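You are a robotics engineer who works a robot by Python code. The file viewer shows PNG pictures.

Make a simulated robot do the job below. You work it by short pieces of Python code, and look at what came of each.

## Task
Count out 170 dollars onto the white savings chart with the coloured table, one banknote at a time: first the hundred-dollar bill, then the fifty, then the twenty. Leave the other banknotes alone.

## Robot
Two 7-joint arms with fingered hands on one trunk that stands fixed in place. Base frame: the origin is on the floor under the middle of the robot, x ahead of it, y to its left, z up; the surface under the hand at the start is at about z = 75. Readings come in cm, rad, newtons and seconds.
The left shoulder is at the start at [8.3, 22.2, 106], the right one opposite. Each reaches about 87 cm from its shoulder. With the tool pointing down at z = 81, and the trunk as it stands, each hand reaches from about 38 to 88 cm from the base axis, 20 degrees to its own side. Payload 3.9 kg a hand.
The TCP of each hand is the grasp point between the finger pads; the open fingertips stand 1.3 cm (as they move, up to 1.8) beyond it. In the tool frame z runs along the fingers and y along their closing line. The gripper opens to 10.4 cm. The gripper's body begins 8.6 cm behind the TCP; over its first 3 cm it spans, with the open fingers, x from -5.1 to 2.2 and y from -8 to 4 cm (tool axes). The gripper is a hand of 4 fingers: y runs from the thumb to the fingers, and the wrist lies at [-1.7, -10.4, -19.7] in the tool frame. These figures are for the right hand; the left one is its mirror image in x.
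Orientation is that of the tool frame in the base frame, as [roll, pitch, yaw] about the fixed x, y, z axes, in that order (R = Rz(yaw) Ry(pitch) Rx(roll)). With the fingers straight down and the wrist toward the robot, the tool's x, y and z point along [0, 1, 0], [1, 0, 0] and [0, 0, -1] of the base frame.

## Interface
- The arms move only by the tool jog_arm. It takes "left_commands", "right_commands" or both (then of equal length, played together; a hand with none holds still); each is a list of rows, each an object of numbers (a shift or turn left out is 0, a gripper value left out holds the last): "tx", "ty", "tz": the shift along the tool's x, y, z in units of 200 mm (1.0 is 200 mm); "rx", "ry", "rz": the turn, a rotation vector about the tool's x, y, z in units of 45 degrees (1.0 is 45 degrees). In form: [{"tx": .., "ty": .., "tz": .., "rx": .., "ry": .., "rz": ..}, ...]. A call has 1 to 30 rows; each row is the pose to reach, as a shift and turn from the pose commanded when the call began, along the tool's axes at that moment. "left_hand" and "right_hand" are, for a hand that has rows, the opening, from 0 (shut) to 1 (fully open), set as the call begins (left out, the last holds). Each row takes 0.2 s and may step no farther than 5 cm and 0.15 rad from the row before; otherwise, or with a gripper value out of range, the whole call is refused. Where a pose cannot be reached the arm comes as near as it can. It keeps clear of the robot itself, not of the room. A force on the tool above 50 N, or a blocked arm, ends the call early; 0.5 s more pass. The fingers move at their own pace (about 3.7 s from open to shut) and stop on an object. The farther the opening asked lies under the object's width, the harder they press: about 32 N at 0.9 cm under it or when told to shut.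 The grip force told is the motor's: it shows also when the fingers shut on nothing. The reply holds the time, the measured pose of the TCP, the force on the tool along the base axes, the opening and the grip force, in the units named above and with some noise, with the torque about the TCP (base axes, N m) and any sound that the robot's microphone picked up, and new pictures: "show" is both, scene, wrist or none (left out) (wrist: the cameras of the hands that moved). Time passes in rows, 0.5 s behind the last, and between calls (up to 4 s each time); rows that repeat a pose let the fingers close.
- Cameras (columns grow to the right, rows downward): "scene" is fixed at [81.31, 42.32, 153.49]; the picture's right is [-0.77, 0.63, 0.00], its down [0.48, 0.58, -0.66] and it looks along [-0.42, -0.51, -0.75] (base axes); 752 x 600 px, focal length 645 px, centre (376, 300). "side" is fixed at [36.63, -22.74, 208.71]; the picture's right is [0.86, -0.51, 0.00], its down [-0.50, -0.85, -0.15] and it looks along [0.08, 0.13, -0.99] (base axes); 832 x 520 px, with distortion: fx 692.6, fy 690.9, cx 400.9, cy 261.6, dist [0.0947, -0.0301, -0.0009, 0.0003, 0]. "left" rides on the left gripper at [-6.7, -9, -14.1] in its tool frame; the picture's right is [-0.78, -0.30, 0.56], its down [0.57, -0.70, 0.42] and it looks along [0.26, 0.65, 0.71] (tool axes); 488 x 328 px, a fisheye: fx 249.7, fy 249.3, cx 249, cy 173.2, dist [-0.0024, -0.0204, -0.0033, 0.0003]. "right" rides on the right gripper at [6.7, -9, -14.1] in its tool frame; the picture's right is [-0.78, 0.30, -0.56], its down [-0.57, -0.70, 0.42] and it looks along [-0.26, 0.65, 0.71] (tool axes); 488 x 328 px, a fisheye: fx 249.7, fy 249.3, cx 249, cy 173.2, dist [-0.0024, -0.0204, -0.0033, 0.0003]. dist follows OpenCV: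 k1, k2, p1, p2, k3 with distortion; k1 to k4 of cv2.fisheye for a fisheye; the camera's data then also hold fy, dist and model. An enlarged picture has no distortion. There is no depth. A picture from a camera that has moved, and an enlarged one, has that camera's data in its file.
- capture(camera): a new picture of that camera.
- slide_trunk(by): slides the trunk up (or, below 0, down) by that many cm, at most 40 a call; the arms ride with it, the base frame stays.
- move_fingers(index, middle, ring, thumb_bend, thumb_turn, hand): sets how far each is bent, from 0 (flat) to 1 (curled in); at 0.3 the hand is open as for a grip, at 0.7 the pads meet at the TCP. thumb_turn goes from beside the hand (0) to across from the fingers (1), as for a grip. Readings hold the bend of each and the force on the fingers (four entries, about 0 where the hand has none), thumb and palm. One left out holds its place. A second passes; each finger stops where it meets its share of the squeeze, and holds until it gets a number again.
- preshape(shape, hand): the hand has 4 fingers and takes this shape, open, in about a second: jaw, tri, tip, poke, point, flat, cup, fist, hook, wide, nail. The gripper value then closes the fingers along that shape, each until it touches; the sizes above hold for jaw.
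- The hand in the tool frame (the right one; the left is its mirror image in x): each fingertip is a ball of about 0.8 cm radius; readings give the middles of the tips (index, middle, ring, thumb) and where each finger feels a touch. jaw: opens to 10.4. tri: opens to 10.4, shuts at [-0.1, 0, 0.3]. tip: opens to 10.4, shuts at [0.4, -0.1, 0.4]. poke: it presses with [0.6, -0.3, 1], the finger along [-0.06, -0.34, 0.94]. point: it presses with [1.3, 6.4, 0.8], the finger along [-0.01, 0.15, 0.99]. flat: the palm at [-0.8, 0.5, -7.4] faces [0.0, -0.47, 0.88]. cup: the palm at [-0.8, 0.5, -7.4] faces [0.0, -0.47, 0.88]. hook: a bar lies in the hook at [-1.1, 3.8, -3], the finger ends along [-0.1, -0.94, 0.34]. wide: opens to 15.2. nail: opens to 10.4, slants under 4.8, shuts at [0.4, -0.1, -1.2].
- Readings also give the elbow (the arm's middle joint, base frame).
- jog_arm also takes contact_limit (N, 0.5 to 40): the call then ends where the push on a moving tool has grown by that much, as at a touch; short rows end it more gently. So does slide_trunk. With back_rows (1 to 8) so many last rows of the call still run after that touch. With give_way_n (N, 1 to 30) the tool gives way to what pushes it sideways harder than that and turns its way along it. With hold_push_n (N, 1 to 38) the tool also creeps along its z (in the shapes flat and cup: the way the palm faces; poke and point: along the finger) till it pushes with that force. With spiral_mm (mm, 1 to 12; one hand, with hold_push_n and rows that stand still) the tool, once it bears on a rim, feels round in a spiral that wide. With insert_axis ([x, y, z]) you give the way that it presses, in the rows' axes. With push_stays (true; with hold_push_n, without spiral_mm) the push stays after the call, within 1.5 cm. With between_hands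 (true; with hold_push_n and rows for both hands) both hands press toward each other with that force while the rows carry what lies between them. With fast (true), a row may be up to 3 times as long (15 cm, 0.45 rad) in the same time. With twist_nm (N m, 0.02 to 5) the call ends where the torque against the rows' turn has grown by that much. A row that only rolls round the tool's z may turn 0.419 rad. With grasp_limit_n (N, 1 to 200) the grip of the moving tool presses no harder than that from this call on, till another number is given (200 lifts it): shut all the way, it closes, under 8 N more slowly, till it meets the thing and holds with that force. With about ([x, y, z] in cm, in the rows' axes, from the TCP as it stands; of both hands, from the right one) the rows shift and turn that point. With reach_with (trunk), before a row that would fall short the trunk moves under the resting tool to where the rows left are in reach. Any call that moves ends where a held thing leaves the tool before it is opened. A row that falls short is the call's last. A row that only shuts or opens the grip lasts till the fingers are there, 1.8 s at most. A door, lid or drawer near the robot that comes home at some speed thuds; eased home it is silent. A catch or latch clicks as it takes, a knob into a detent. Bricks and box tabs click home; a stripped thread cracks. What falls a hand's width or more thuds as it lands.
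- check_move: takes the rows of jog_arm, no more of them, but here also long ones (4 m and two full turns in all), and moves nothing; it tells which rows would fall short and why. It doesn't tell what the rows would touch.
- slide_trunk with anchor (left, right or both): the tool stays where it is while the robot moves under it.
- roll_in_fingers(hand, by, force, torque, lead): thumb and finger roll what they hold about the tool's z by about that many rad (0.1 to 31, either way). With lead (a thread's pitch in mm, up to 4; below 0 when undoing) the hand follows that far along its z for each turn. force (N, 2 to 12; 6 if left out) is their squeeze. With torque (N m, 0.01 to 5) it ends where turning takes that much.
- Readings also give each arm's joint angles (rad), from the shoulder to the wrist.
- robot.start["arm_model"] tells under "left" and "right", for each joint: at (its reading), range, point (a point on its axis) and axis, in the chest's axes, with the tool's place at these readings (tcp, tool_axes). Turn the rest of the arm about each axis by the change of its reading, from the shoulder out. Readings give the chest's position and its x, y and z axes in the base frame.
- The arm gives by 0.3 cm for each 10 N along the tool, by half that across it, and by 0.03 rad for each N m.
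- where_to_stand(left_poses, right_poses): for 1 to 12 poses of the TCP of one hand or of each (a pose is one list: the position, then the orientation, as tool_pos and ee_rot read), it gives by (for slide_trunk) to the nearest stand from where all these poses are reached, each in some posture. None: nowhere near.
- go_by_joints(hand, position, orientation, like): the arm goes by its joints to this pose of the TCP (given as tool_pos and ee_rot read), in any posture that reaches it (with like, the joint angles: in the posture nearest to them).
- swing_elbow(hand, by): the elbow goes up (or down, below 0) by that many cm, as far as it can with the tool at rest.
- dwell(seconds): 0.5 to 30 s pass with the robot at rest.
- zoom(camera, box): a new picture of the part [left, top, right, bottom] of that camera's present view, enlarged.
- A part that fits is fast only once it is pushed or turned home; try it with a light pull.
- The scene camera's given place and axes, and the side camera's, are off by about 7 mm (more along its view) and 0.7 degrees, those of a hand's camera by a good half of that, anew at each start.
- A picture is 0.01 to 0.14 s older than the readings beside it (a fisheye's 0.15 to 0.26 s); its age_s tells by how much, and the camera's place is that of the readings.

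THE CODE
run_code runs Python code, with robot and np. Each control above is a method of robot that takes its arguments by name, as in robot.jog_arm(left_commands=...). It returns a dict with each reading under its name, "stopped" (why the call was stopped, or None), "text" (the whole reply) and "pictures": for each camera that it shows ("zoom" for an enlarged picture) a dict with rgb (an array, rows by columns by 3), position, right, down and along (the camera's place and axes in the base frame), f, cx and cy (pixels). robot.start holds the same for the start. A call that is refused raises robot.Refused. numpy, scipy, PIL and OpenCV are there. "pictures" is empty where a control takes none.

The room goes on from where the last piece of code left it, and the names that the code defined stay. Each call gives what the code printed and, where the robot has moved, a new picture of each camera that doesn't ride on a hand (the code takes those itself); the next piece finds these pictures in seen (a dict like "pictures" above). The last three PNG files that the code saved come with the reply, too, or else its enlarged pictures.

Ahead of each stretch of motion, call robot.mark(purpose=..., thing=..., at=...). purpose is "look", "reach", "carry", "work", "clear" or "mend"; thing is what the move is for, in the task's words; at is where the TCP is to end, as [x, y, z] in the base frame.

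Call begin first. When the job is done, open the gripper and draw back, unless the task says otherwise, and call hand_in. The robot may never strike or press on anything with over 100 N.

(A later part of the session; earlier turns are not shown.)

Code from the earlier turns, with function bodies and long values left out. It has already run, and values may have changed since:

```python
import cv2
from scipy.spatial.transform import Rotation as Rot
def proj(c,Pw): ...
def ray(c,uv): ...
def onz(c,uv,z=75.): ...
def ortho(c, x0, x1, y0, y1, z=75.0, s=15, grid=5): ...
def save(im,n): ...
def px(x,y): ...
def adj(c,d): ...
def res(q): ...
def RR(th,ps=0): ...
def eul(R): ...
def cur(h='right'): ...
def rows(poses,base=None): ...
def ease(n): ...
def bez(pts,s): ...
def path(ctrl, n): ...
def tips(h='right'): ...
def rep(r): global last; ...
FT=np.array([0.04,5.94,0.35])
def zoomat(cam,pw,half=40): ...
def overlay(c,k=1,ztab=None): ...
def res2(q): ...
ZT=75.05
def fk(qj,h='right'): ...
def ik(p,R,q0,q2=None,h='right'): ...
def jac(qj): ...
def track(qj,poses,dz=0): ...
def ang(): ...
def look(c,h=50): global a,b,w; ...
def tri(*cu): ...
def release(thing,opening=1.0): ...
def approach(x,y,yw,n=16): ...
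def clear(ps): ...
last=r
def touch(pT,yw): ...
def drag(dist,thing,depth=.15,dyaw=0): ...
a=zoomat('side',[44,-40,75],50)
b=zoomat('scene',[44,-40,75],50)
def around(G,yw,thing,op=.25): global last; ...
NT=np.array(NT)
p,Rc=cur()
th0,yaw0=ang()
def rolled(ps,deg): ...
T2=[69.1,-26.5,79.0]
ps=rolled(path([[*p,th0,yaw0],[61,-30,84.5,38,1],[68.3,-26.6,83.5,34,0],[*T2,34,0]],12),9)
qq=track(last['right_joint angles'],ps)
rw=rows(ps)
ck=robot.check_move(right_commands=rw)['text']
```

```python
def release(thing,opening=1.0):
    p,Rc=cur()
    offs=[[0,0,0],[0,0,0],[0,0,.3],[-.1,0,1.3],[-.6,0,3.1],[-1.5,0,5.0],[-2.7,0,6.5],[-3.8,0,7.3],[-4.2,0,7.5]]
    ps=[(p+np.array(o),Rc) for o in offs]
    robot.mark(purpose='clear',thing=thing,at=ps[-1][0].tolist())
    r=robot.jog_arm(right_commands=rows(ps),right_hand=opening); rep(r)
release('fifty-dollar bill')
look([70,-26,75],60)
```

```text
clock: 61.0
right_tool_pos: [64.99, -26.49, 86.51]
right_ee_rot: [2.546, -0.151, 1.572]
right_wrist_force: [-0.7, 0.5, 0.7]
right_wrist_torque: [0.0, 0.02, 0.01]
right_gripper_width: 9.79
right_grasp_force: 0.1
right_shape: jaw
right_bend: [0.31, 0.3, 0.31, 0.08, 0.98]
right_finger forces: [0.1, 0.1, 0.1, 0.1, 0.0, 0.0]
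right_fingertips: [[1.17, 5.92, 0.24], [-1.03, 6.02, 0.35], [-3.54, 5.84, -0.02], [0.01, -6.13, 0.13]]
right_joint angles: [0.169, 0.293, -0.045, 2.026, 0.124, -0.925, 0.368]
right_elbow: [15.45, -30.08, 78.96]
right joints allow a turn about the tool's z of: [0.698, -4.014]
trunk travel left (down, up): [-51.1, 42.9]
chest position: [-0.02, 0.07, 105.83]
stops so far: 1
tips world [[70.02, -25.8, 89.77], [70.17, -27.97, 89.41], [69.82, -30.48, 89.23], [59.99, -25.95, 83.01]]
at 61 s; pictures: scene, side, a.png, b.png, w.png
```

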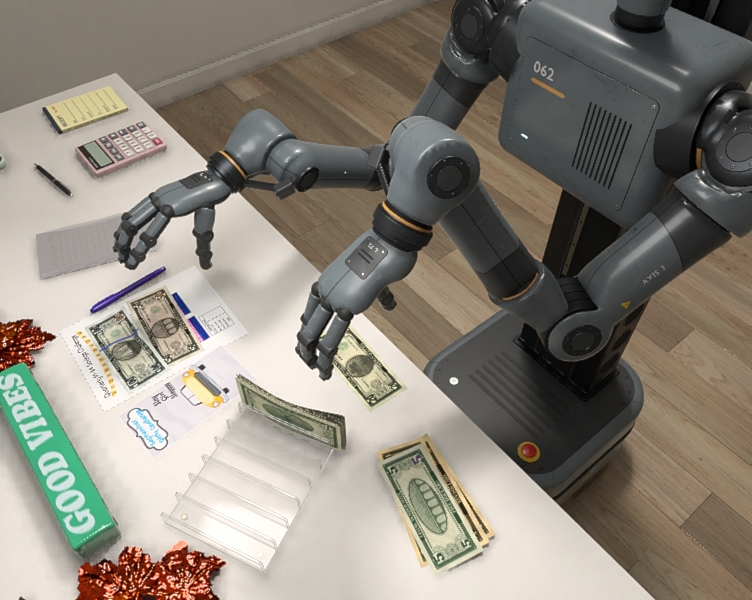

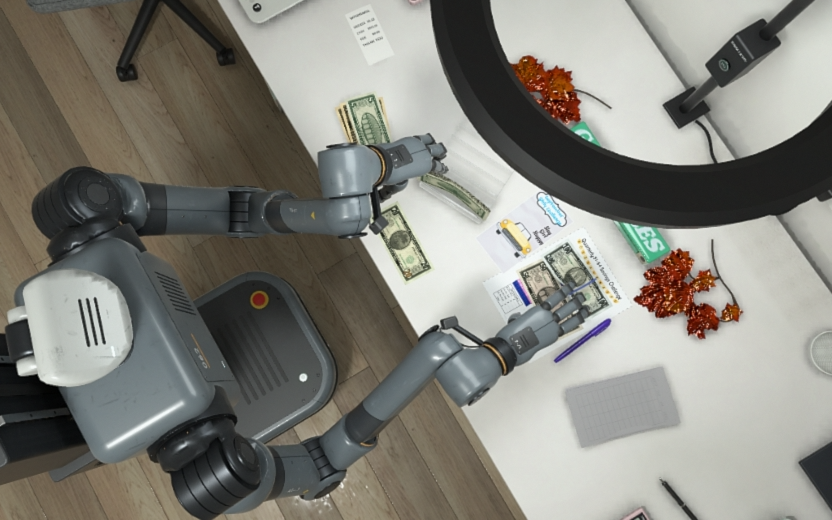

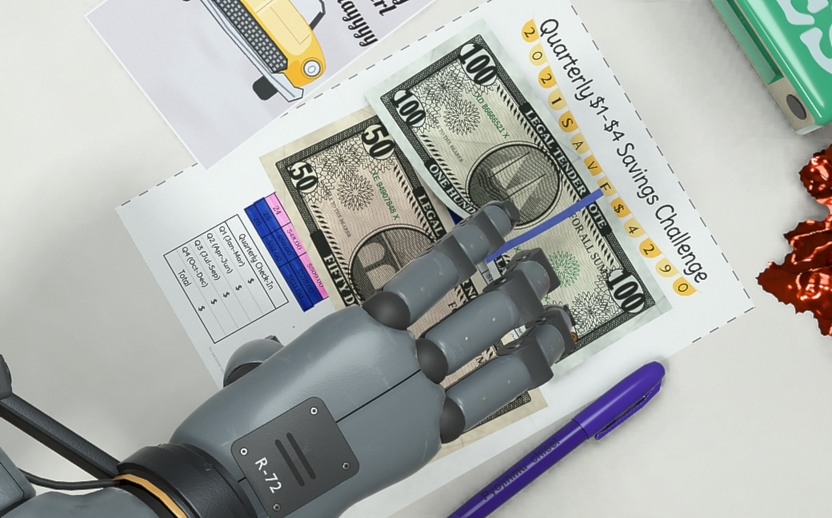

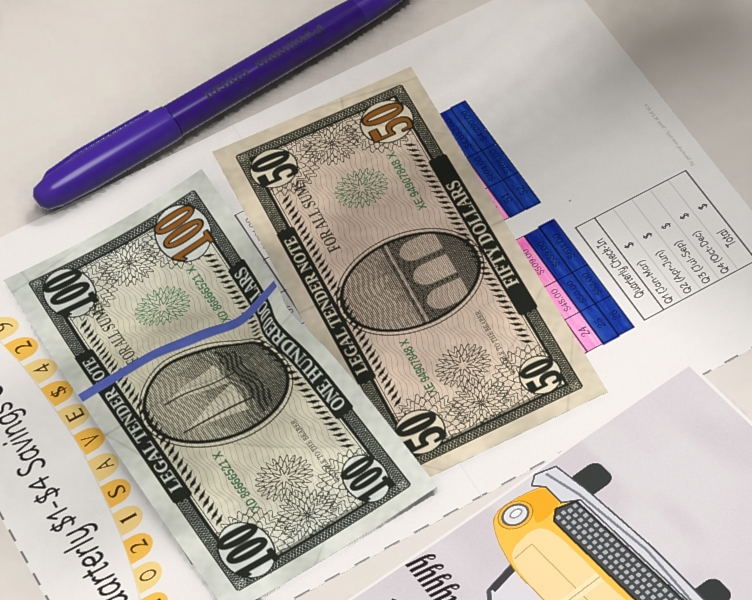

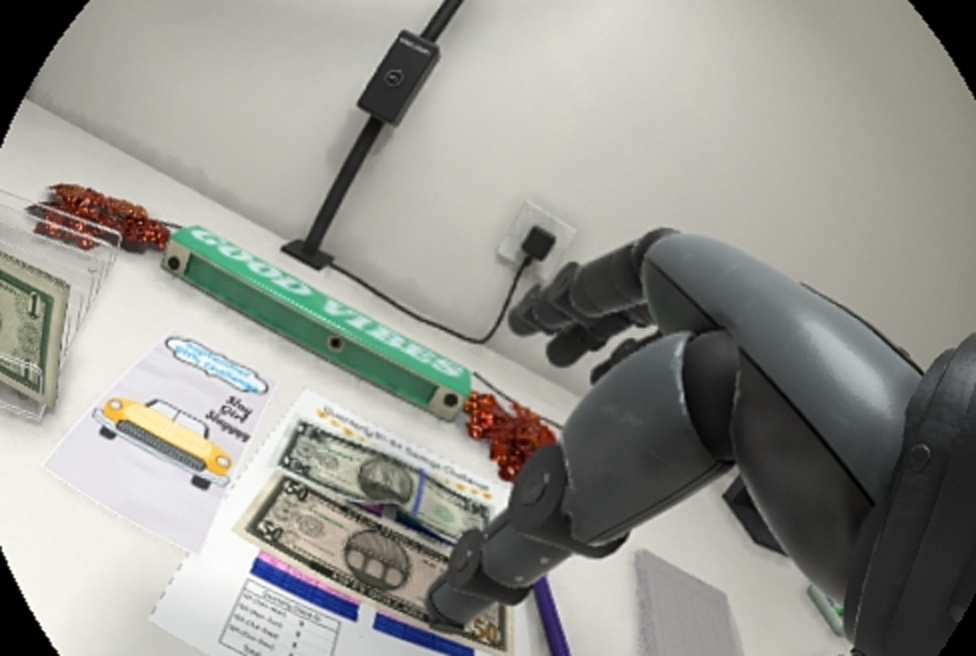

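```python
print('50 corners',onz(b,[(213,151),(410,67),(608,392)],ZT).round(1))
p,Rc=cur(); th0,yaw0=34,0
ps,pT=approach(49.8,-2.3,0,18)
ps=[(pp,Rot.from_euler('x',8.7*(1-min(1,1.5*s)),degrees=True).as_matrix()@Rk) for (pp,Rk),s in zip(ps,ease(18))]
print(clear(ps)); print([np.round(pp+Rk@FT,1).tolist() for pp,Rk in ps[::2]])
qq=np.array(last['right_joint angles'])
for i in range(0,18,3):
    qq=track(qq,ps[i:i+3]); print(qq.round(2),fk(qq)[0][3:6].round(1).tolist())
more=[(pT-[5.3,0,0],RR(48,0)),(np.array([42.5,-3,75.6]),RR(60,0)),(np.array([44,-3,81]),RR(54,0)),(np.array([53,-14,83.5]),RR(44,0))]
ck=robot.check_move(right_commands=rows(ps+more))['text']; print(ck)
if ck.startswith('every') and min(clear(ps).values())>.5:
    robot.mark(purpose='reach',thing='twenty-dollar bill',at=pT.tolist())
    r=robot.jog_arm(right_commands=rows(ps),show='wrist'); last=r; print(r['stopped'],r['right_tool_pos'],r['right_wrist_force'],tips().round(2).tolist())
    w=r['pictures']['right']
    if not r['stopped'] and np.linalg.norm(cur()[0]-ps[-1][0])<.6: touch(pT,0)
    a=zoomat('side',[48,-2,75],50)
    save(overlay(a),'a.png');save(cv2.resize(w['rgb'],None,fx=2,fy=2,interpolation=cv2.INTER_CUBIC),'w.png')
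```

```text
50 corners [[ 71.3 -34.7  75. ]
 [ 64.8 -34.   75. ]
 [ 66.2 -18.4  75. ]]
{'thumb': 3.0, 'thmid': 3.2, 'cam': 11.9, 'wrist': 13.7, 'palm': 3.7, 'fing': 0.6}
[[69.7, -26.4, 89.5], [66.7, -22.6, 89.7], [61.1, -16.5, 89.7], [54.7, -10.3, 88.6], [49.7, -5.8, 86.1], [47.6, -3.3, 82.4], [47.9, -2.5, 79.1], [49.0, -2.3, 77.1], [49.7, -2.3, 76.4]]
[ 0.11  0.23 -0.14  2.15 -0.01 -1.01  0.41] [[13.3, -28.1, 78.1], [23.5, -25.6, 82.2], [42.1, -25.4, 97.3]]
[-0.11  0.09 -0.48  2.34 -0.44 -1.07  0.51] [[6.3, -23.6, 76.8], [15.7, -18.8, 80.9], [33.2, -15.7, 97.0]]
[-0.45  0.09 -0.82  2.3  -1.04 -0.81  0.81] [[-4.1, -21.9, 78.8], [4.9, -15.2, 79.7], [24.4, -7.7, 91.5]]
[-0.52  0.16 -0.8   2.07 -1.54 -0.64  1.36] [[-6.3, -23.7, 79.8], [2.2, -16.8, 77.0], [21.8, -4.5, 83.2]]
[-0.42  0.2  -0.77  1.91 -1.68 -0.66  1.62] [[-3.5, -25.4, 78.8], [4.5, -18.6, 74.7], [23.2, -4.0, 78.4]]
[-0.39  0.2  -0.76  1.87 -1.68 -0.66  1.65] [[-2.7, -25.5, 78.5], [5.4, -18.8, 74.2], [24.0, -4.0, 77.6]]
every row is in reach
right fingertips at the last pose, as now bent (base frame): [[57.3, -12.7, 87.4], [57.4, -15.0, 87.4], [57.1, -17.4, 87.6], [48.6, -13.9, 79.3]]
None [45.42, -2.12, 72.23] [-0.7, -0.4, 0.6] [[49.57, -0.97, 76.47], [49.72, -3.17, 76.45], [49.33, -5.68, 76.55], [41.4, -2.09, 67.6]]
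clock: 69.5
right_tool_pos: [45.46, -2.53, 71.52]
right_ee_rot: [2.299, 0.001, 1.572]
right_wrist_force: [0.5, -0.3, 1.2]
right_wrist_torque: [0.0, -0.08, 0.03]
right_gripper_width: 9.77
right_grasp_force: 0.2
right_shape: jaw
right_bend: [0.3, 0.3, 0.31, 0.06, 0.98]
right_finger forces: [0.1, 0.1, 0.0, 0.1, 0.0, 0.0]
right_fingertips: [[1.24, 6.03, 0.19], [-1.1, 6.12, 0.43], [-3.54, 5.84, -0.02], [0.01, -6.13, 0.13]]
right_joint angles: [-0.279, 0.318, -0.85, 1.852, -1.583, -0.806, 1.684]
right_elbow: [0.44, -28.99, 78.2]
right joints allow a turn about the tool's z of: [0.873, -3.316]
trunk travel left (down, up): [-51.1, 42.9]
chest position: [-0.03, 0.08, 105.85]
stops so far: 1
stopped in row 8 (right hand): the force on the tool changed by as much as was asked; the commanded pose now lies on the row's line, as far along as the tool got
tips world [[49.61, -1.28, 75.89], [49.86, -3.62, 75.8], [49.34, -6.06, 75.9], [41.48, -2.53, 66.86]]
at 70 s; pictures: scene, side, a.png, w.png
```

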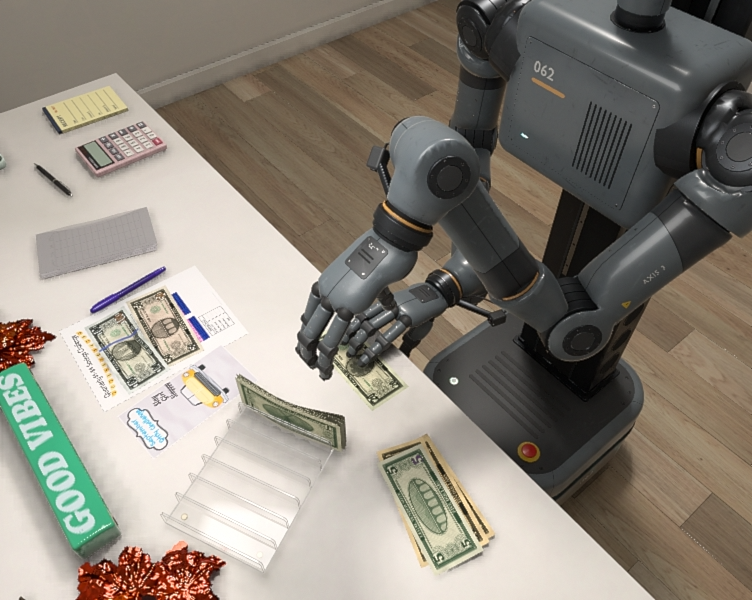

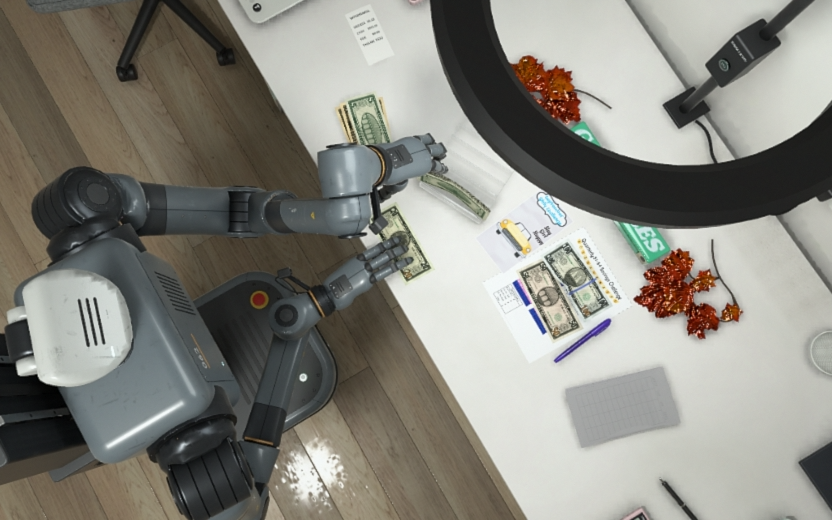

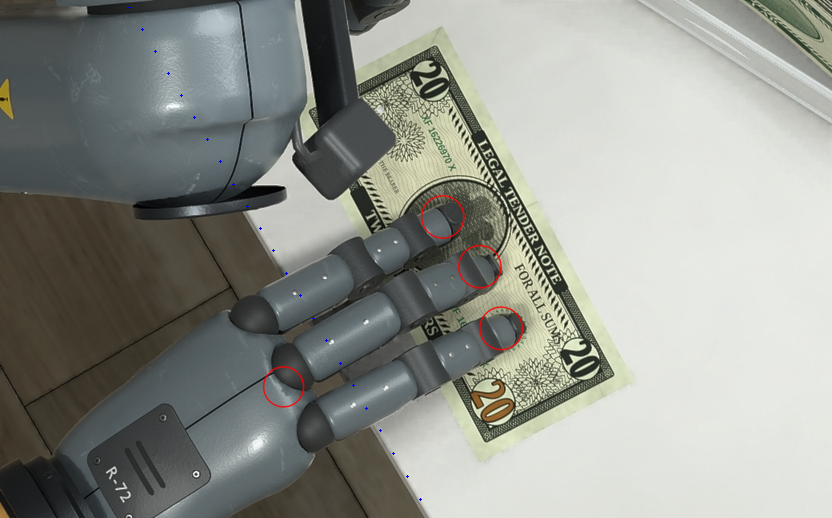

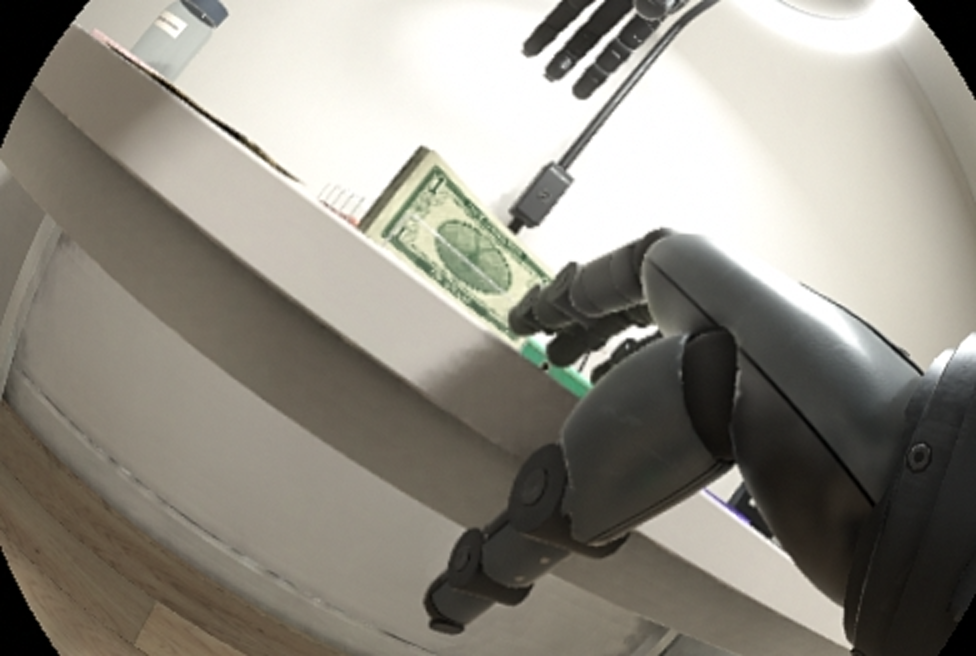

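```python
cn=onz(a,[(441,25),(480,463)],ZT).mean(0); print(cn)
drag(cn[0]-44.7,'twenty-dollar bill',depth=.1,dyaw=1)
a=zoomat('side',[44,-2.5,75],50); b=zoomat('scene',[44,-2.5,75],50)
save(overlay(b),'b.png');save(ortho(a,38,52,-13,9,z=ZT,s=40,grid=1),'w.png')
```

```text
[49.77890071 -2.29879353 75.05      ]
clock: 72.4
right_tool_pos: [40.46, -2.61, 71.55]
right_ee_rot: [2.301, 0.0, 1.585]
right_wrist_force: [2.0, 0.2, 2.7]
right_wrist_torque: [0.0, -0.06, 0.0]
right_gripper_width: 9.98
right_grasp_force: 0.1
right_shape: jaw
right_bend: [0.3, 0.3, 0.31, 0.07, 0.98]
right_finger forces: [0.1, 0.3, 0.0, 0.0, 0.0, 0.0]
right_fingertips: [[1.2, 5.84, 0.34], [-1.15, 6.0, 0.43], [-3.54, 5.84, -0.02], [0.01, -6.13, 0.13]]
right_joint angles: [-0.377, 0.405, -0.916, 1.941, -1.66, -0.853, 1.735]
right_elbow: [-2.7, -31.32, 79.98]
right joints allow a turn about the tool's z of: [0.698, -3.316]
trunk travel left (down, up): [-51.1, 42.9]
chest position: [-0.03, 0.08, 105.85]
stops so far: 1
tips world [[44.59, -1.35, 75.67], [44.8, -3.7, 75.73], [44.39, -6.09, 75.91], [36.47, -2.66, 66.9]]
at 72 s; pictures: scene, side, b.png, w.png
```

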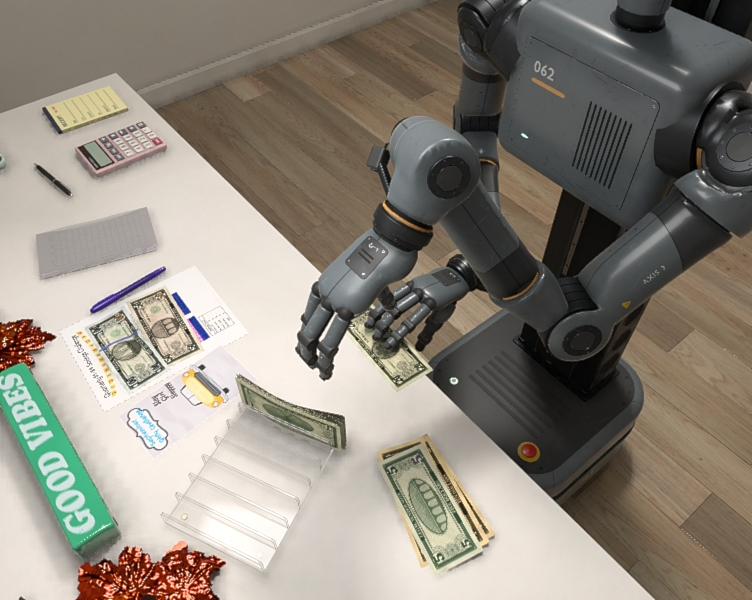

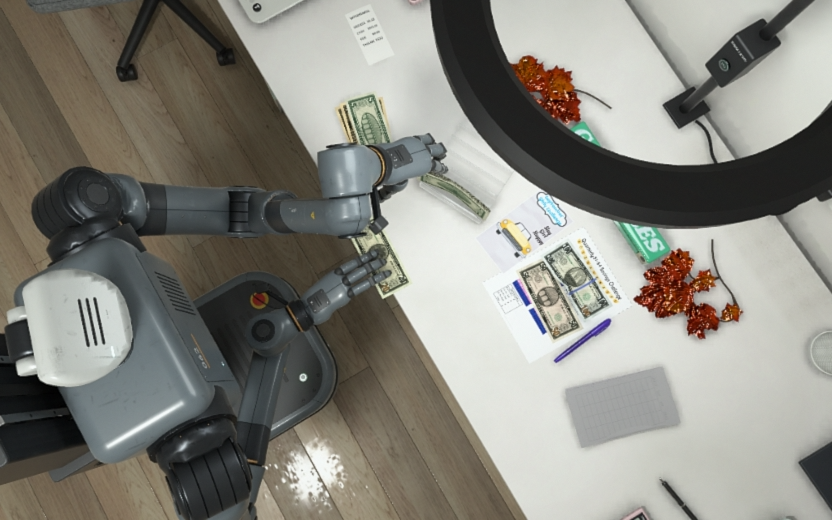

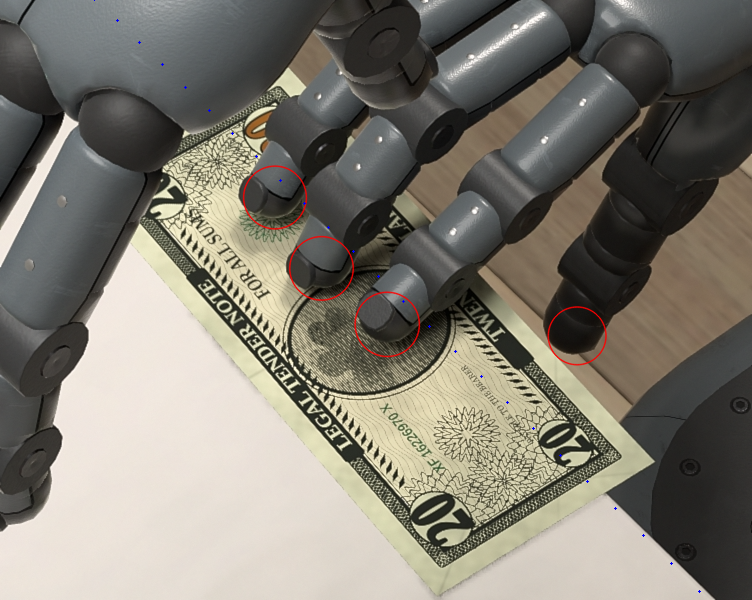

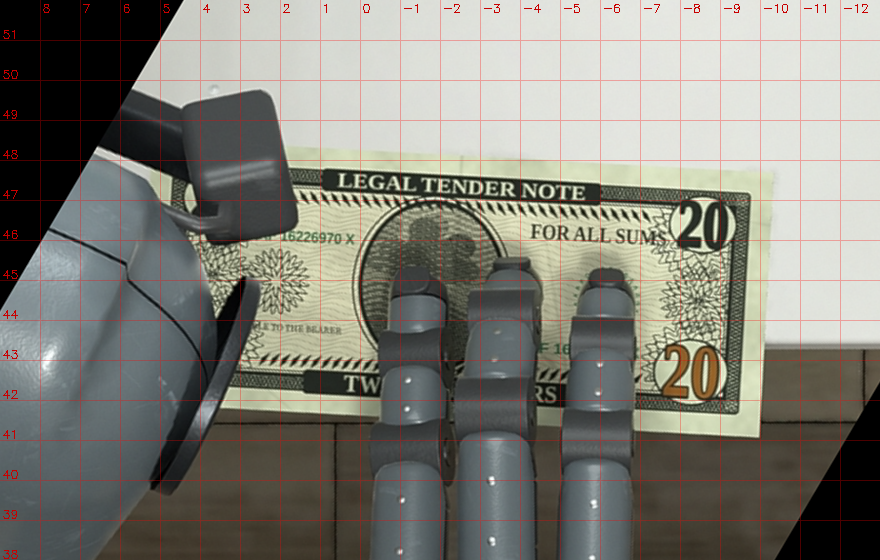

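```python
p,Rc=cur(); th0,yaw0=ang()
G=np.array([42.5,-3.0,75.5])
robot.mark(purpose='reach',thing='twenty-dollar bill',at=G.tolist())
base=(p-[0,0,.2],Rc)
ps=[(base[0]+np.array(o),Rc) for o in ([.03,0,.2],[.08,0,.6],[.2,0,1.4],[.35,0,2.1])]
r=robot.jog_arm(right_commands=rows(ps,base)); last=r; print(r['stopped'],r['right_tool_pos'],ps[-1][0])
if not r['stopped']:
    base=((ps[-1][0]+cur()[0])/2,Rc)
    ps=path([[*base[0],th0,yaw0],[*G,60,-1]],10)
    r=robot.jog_arm(right_commands=rows(ps,base),right_hand=.25,grasp_limit_n=8); rep(r)
a=zoomat('side',[44,-2.5,75],50); b=zoomat('scene',[44,-2.5,75],50)
save(overlay(b),'b.png');save(ortho(a,38,52,-13,9,z=ZT,s=40,grid=1),'w.png')
```

```text
None [40.78, -2.48, 73.51] [40.81 -2.61 73.45]
clock: 75.8
right_tool_pos: [42.48, -2.92, 75.57]
right_ee_rot: [2.096, 0.0, 1.553]
right_wrist_force: [0.0, 0.1, -0.3]
right_wrist_torque: [0.0, -0.01, 0.0]
right_gripper_width: 2.65
right_grasp_force: 0.0
right_shape: jaw
right_bend: [0.6, 0.6, 0.6, 0.6, 1.0]
right_finger forces: [0.1, 0.0, 0.0, 0.0, 0.0, 0.0]
right_fingertips: [[0.86, 2.14, 0.36], [-1.02, 2.1, 0.4], [-3.09, 2.07, -0.04], [-0.03, -2.18, 0.28]]
right_joint angles: [-0.286, 0.421, -0.913, 1.906, -1.815, -0.949, 1.873]
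right_elbow: [-0.0, -31.58, 79.46]
right joints allow a turn about the tool's z of: [0.698, -0.873]
trunk travel left (down, up): [-51.1, 42.9]
chest position: [-0.01, 0.08, 105.85]
stops so far: 1
tips world [[43.88, -2.08, 77.24], [43.86, -3.96, 77.19], [43.43, -6.03, 77.38], [41.63, -2.93, 73.54]]
at 76 s; pictures: scene, side, b.png, w.png
```

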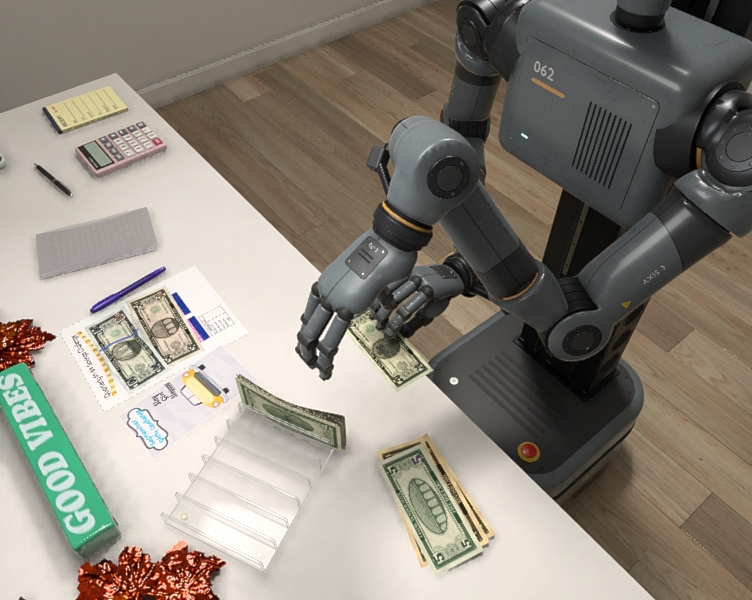

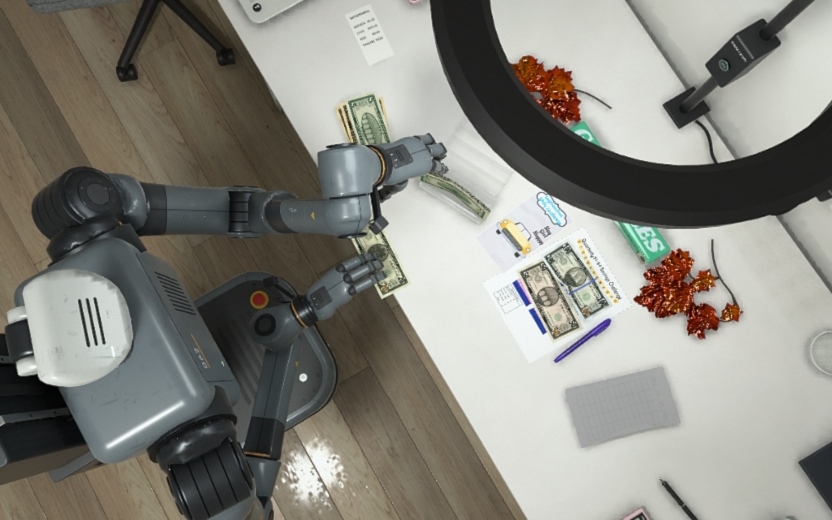

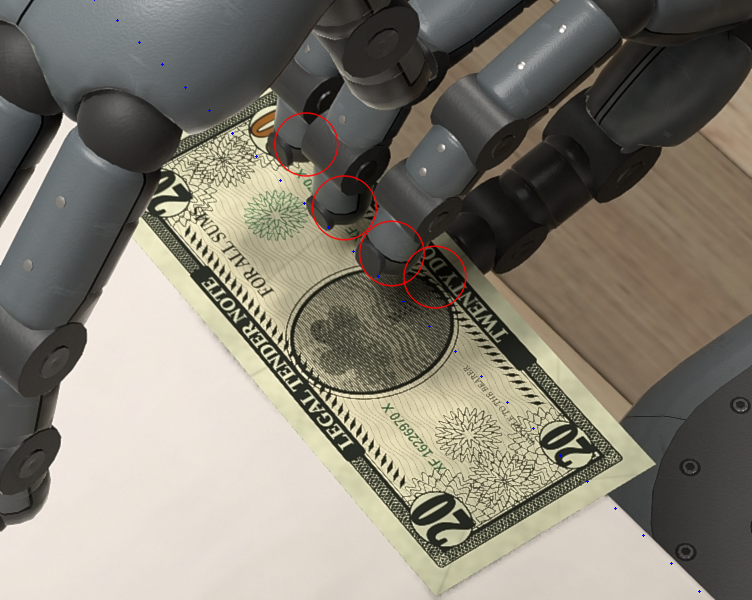

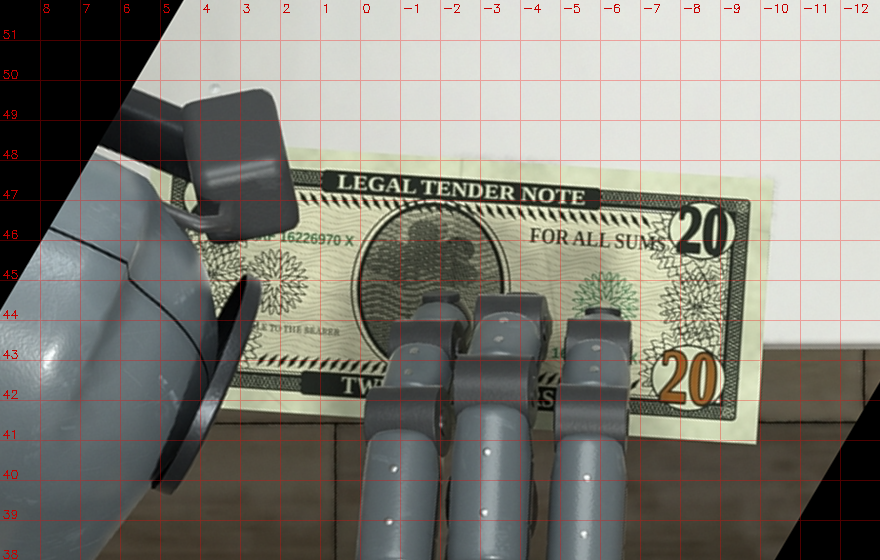

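```python
r=robot.move_fingers(hand='right',index=.745,middle=.68,ring=.62,thumb_bend=.72,thumb_turn=.949); rep(r)
look([44,-2.5,75],50)
```

```text
clock: 77.1
right_tool_pos: [42.47, -2.95, 75.56]
right_ee_rot: [2.096, 0.0, 1.556]
right_wrist_force: [-0.1, -0.4, 0.4]
right_mean force: [0.0, 0.01, 0.2]
right_wrist_torque: [-0.02, 0.01, -0.02]
right_gripper_width: 0.07
right_grasp_force: 0.0
right_shape: fingers
right_bend: [0.71, 0.66, 0.62, 0.72, 0.98]
right_finger forces: [0.0, 0.0, 0.0, 0.0, 0.0, 0.0]
right_fingertips: [[0.75, 0.82, 0.11], [-1.14, 1.24, 0.43], [-3.04, 1.81, -0.01], [0.68, -0.72, 0.33]]
right_joint angles: [-0.286, 0.421, -0.913, 1.906, -1.815, -0.948, 1.873]
right_elbow: [-0.0, -31.58, 79.46]
trunk travel left (down, up): [-51.1, 42.9]
chest position: [-0.02, 0.08, 105.85]
stops so far: 1
tips world [[42.99, -2.21, 76.21], [43.45, -4.1, 76.42], [43.32, -6.0, 77.13], [42.4, -2.27, 74.77]]
at 77 s; pictures: scene, side, a.png, b.png, w.png
```

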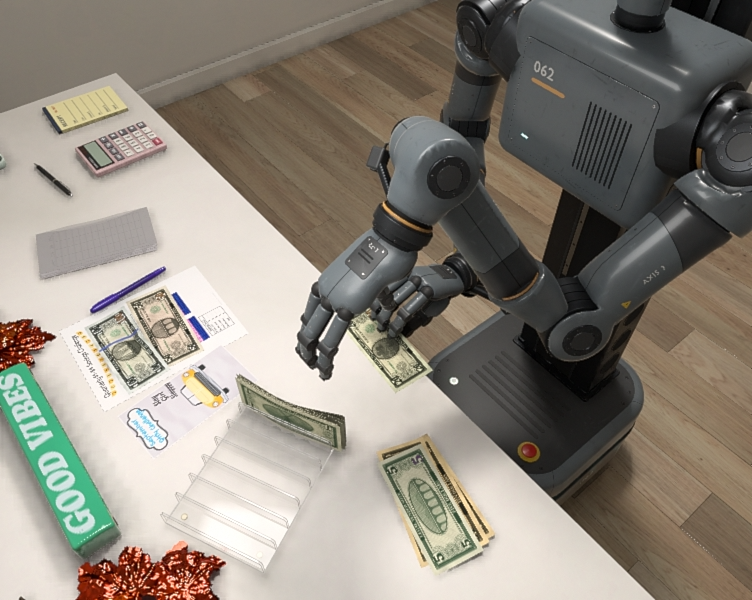

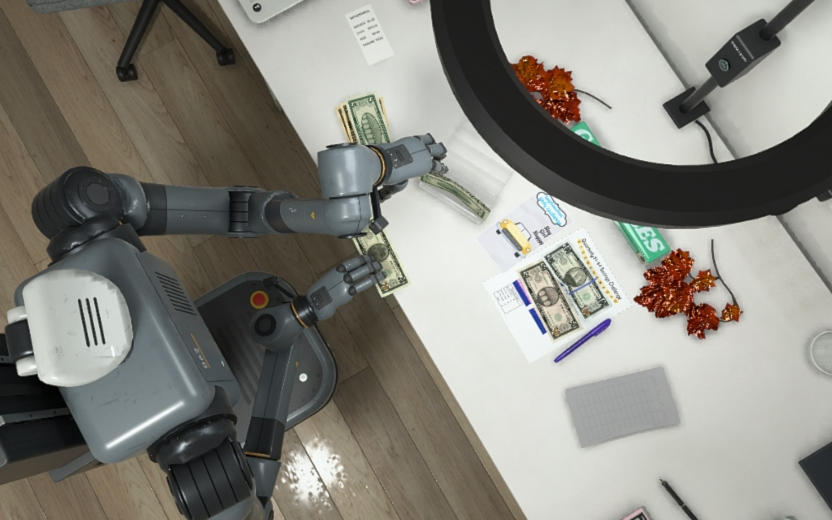

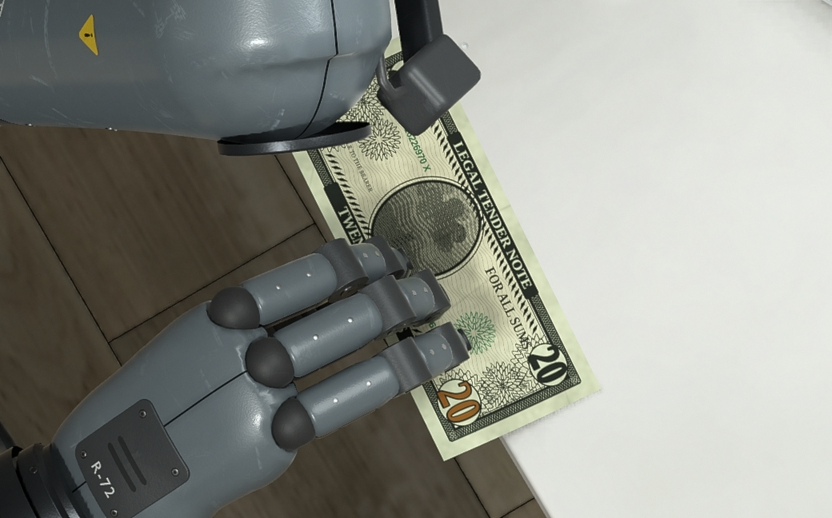

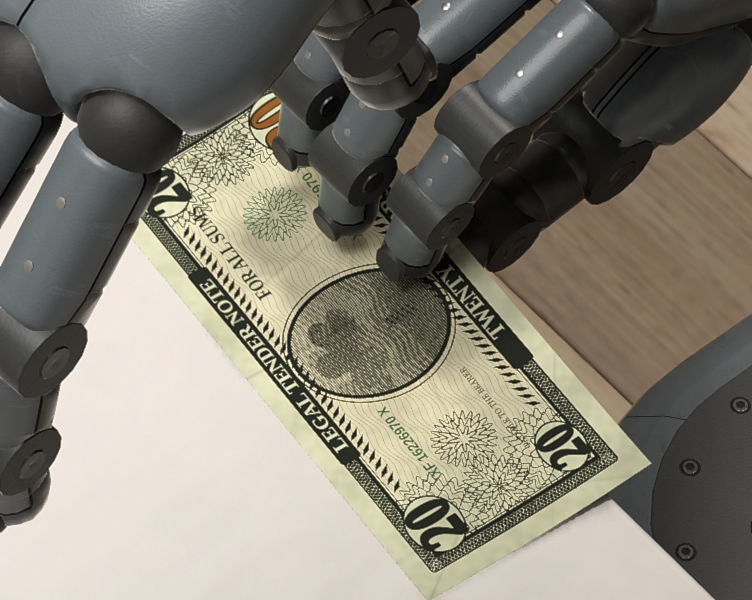

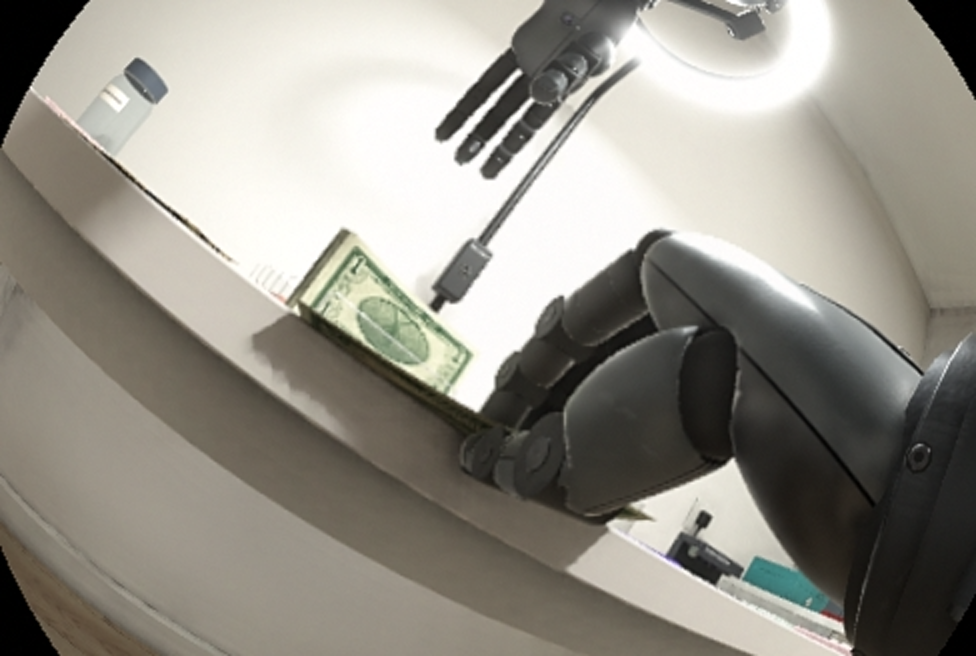

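```python
r=robot.move_fingers(hand='right',index=.755,thumb_bend=.74); rep(r)
ft=np.array(r['right_fingertips']); print(np.linalg.norm(ft[0]-ft[3]))
look([44,-2.5,75],50)
```

```text
clock: 78.0
right_tool_pos: [42.48, -2.95, 75.56]
right_ee_rot: [2.096, 0.0, 1.554]
right_wrist_force: [-0.6, 0.0, 0.3]
right_mean force: [-0.1, 0.14, -0.02]
right_wrist_torque: [-0.02, 0.0, 0.0]
right_gripper_width: 0.04
right_grasp_force: 0.1
right_shape: fingers
right_bend: [0.71, 0.68, 0.62, 0.72, 0.98]
right_finger forces: [0.1, 0.0, 0.0, 0.0, 0.0, 0.0]
right_fingertips: [[0.66, 0.83, 0.09], [-1.11, 1.16, 0.4], [-3.04, 1.81, -0.01], [0.71, -0.73, 0.13]]
right_joint angles: [-0.286, 0.421, -0.913, 1.906, -1.815, -0.948, 1.873]
right_elbow: [-0.0, -31.58, 79.46]
trunk travel left (down, up): [-51.1, 42.9]
chest position: [-0.02, 0.08, 105.85]
stops so far: 1
tips world [[42.99, -2.3, 76.23], [43.39, -4.08, 76.36], [43.33, -6.0, 77.13], [42.24, -2.24, 74.86]]
1.5613135495473034
at 78 s; pictures: scene, side, a.png, b.png, w.png
```

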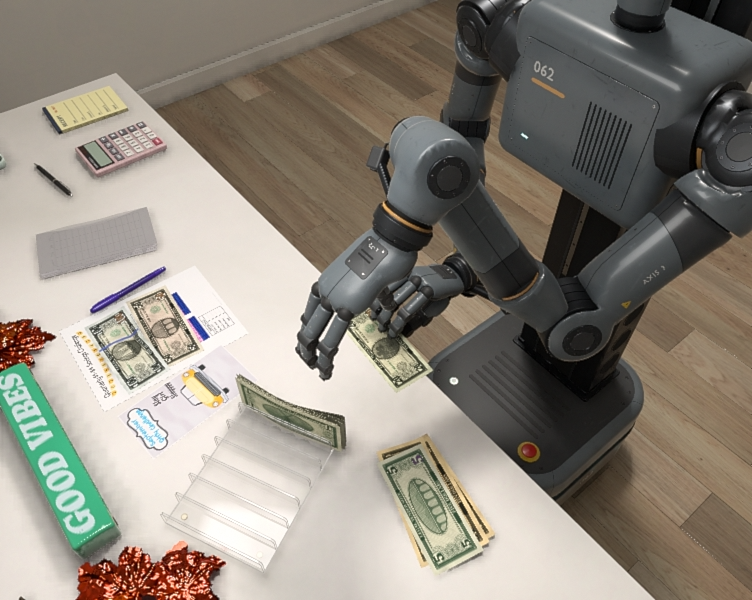

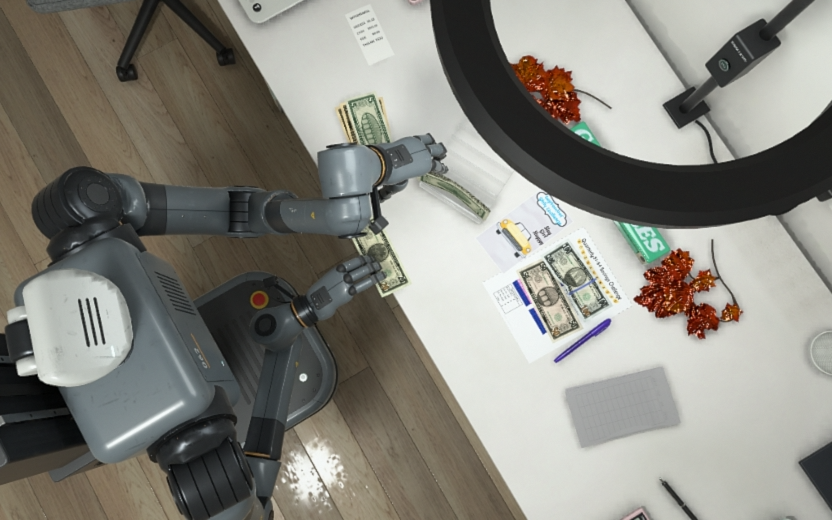

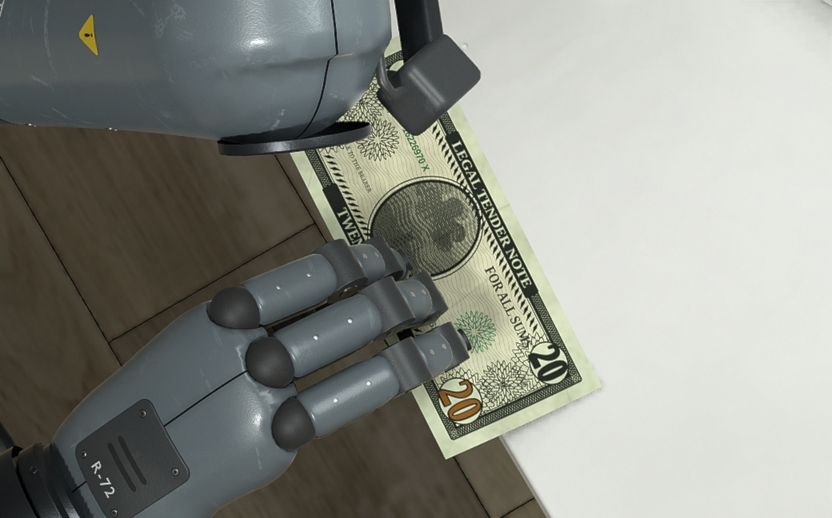

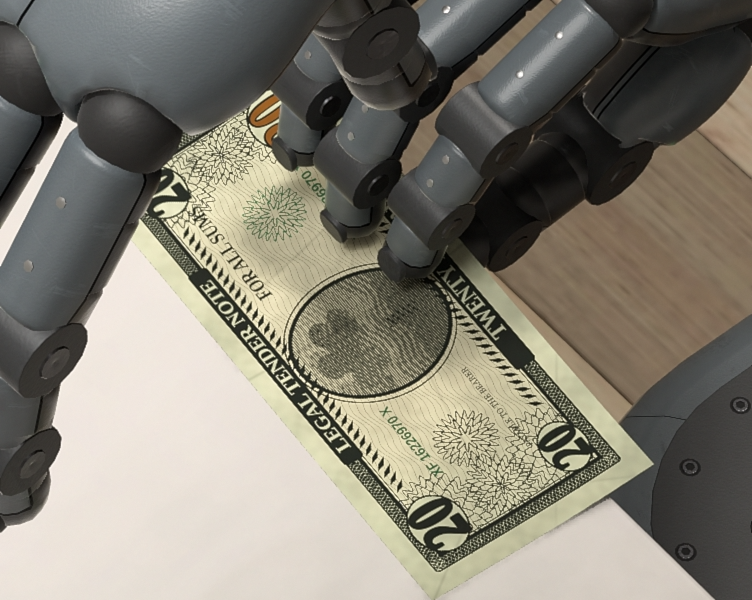

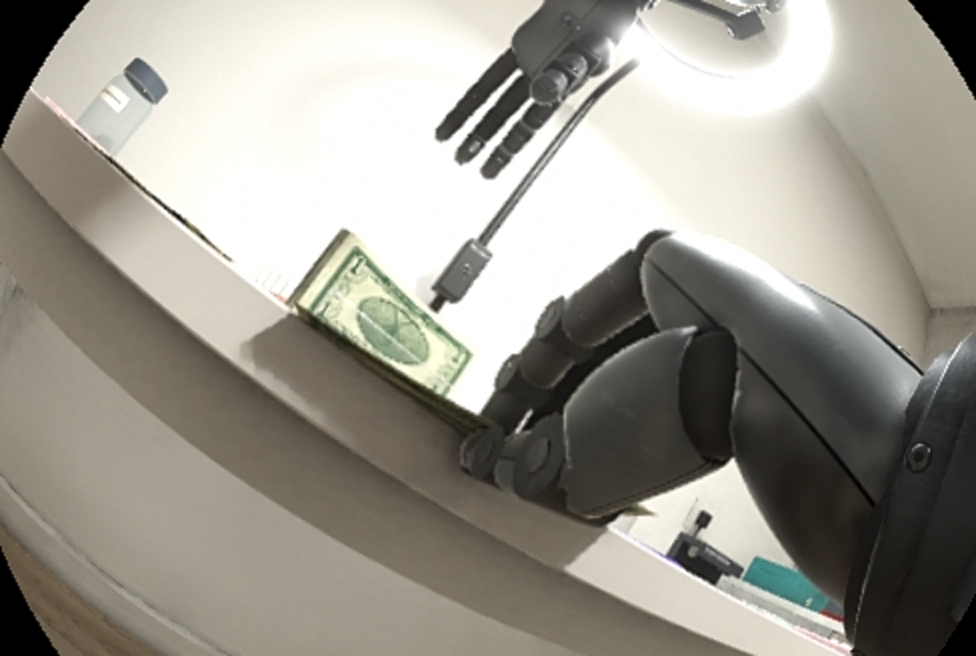

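```python
p,Rc=cur(); th0,yaw0=ang()
ps=path([[*p,th0,yaw0],[p[0]+.3,p[1],80.5,59,yaw0],[48,-6,83,52,1],[54,-19,83.5,44,2]],12)
rw=rows(ps); ck=robot.check_move(right_commands=rw)['text']; print(ck)
if ck.startswith('every'):
    robot.mark(purpose='carry',thing='twenty-dollar bill',at=[64,-26.8,79])
    r=robot.jog_arm(right_commands=rw); rep(r)
    look(cur()[0]+[2,0,-1])
```

```text
every row is in reach
right fingertips at the last pose, as now bent (base frame): [[54.7, -18.2, 84.0], [55.2, -20.0, 84.0], [55.5, -22.0, 84.8], [53.7, -18.3, 82.9]]
clock: 80.8
right_tool_pos: [54.19, -18.92, 83.47]
right_ee_rot: [2.367, 0.002, 1.611]
right_wrist_force: [-0.3, 0.3, -0.6]
right_wrist_torque: [0.01, -0.03, 0.03]
right_gripper_width: 0.02
right_grasp_force: 0.1
right_shape: fingers
right_bend: [0.71, 0.68, 0.62, 0.72, 0.98]
right_finger forces: [0.1, 0.0, 0.0, 0.1, 0.1, 0.0]
right_fingertips: [[0.66, 0.83, 0.09], [-1.11, 1.16, 0.4], [-3.04, 1.81, -0.01], [0.71, -0.73, 0.13]]
right_joint angles: [-0.185, 0.625, -0.445, 2.238, -0.634, -0.688, 1.094]
right_elbow: [4.26, -38.31, 81.68]
right joints allow a turn about the tool's z of: [1.047, -1.222]
trunk travel left (down, up): [-51.1, 42.9]
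chest position: [-0.03, 0.08, 105.83]
stops so far: 1
tips world [[54.82, -18.23, 83.98], [55.34, -19.98, 84.0], [55.6, -21.9, 84.75], [53.73, -18.23, 82.87]]
at 81 s; pictures: scene, side, a.png, b.png, w.png
```

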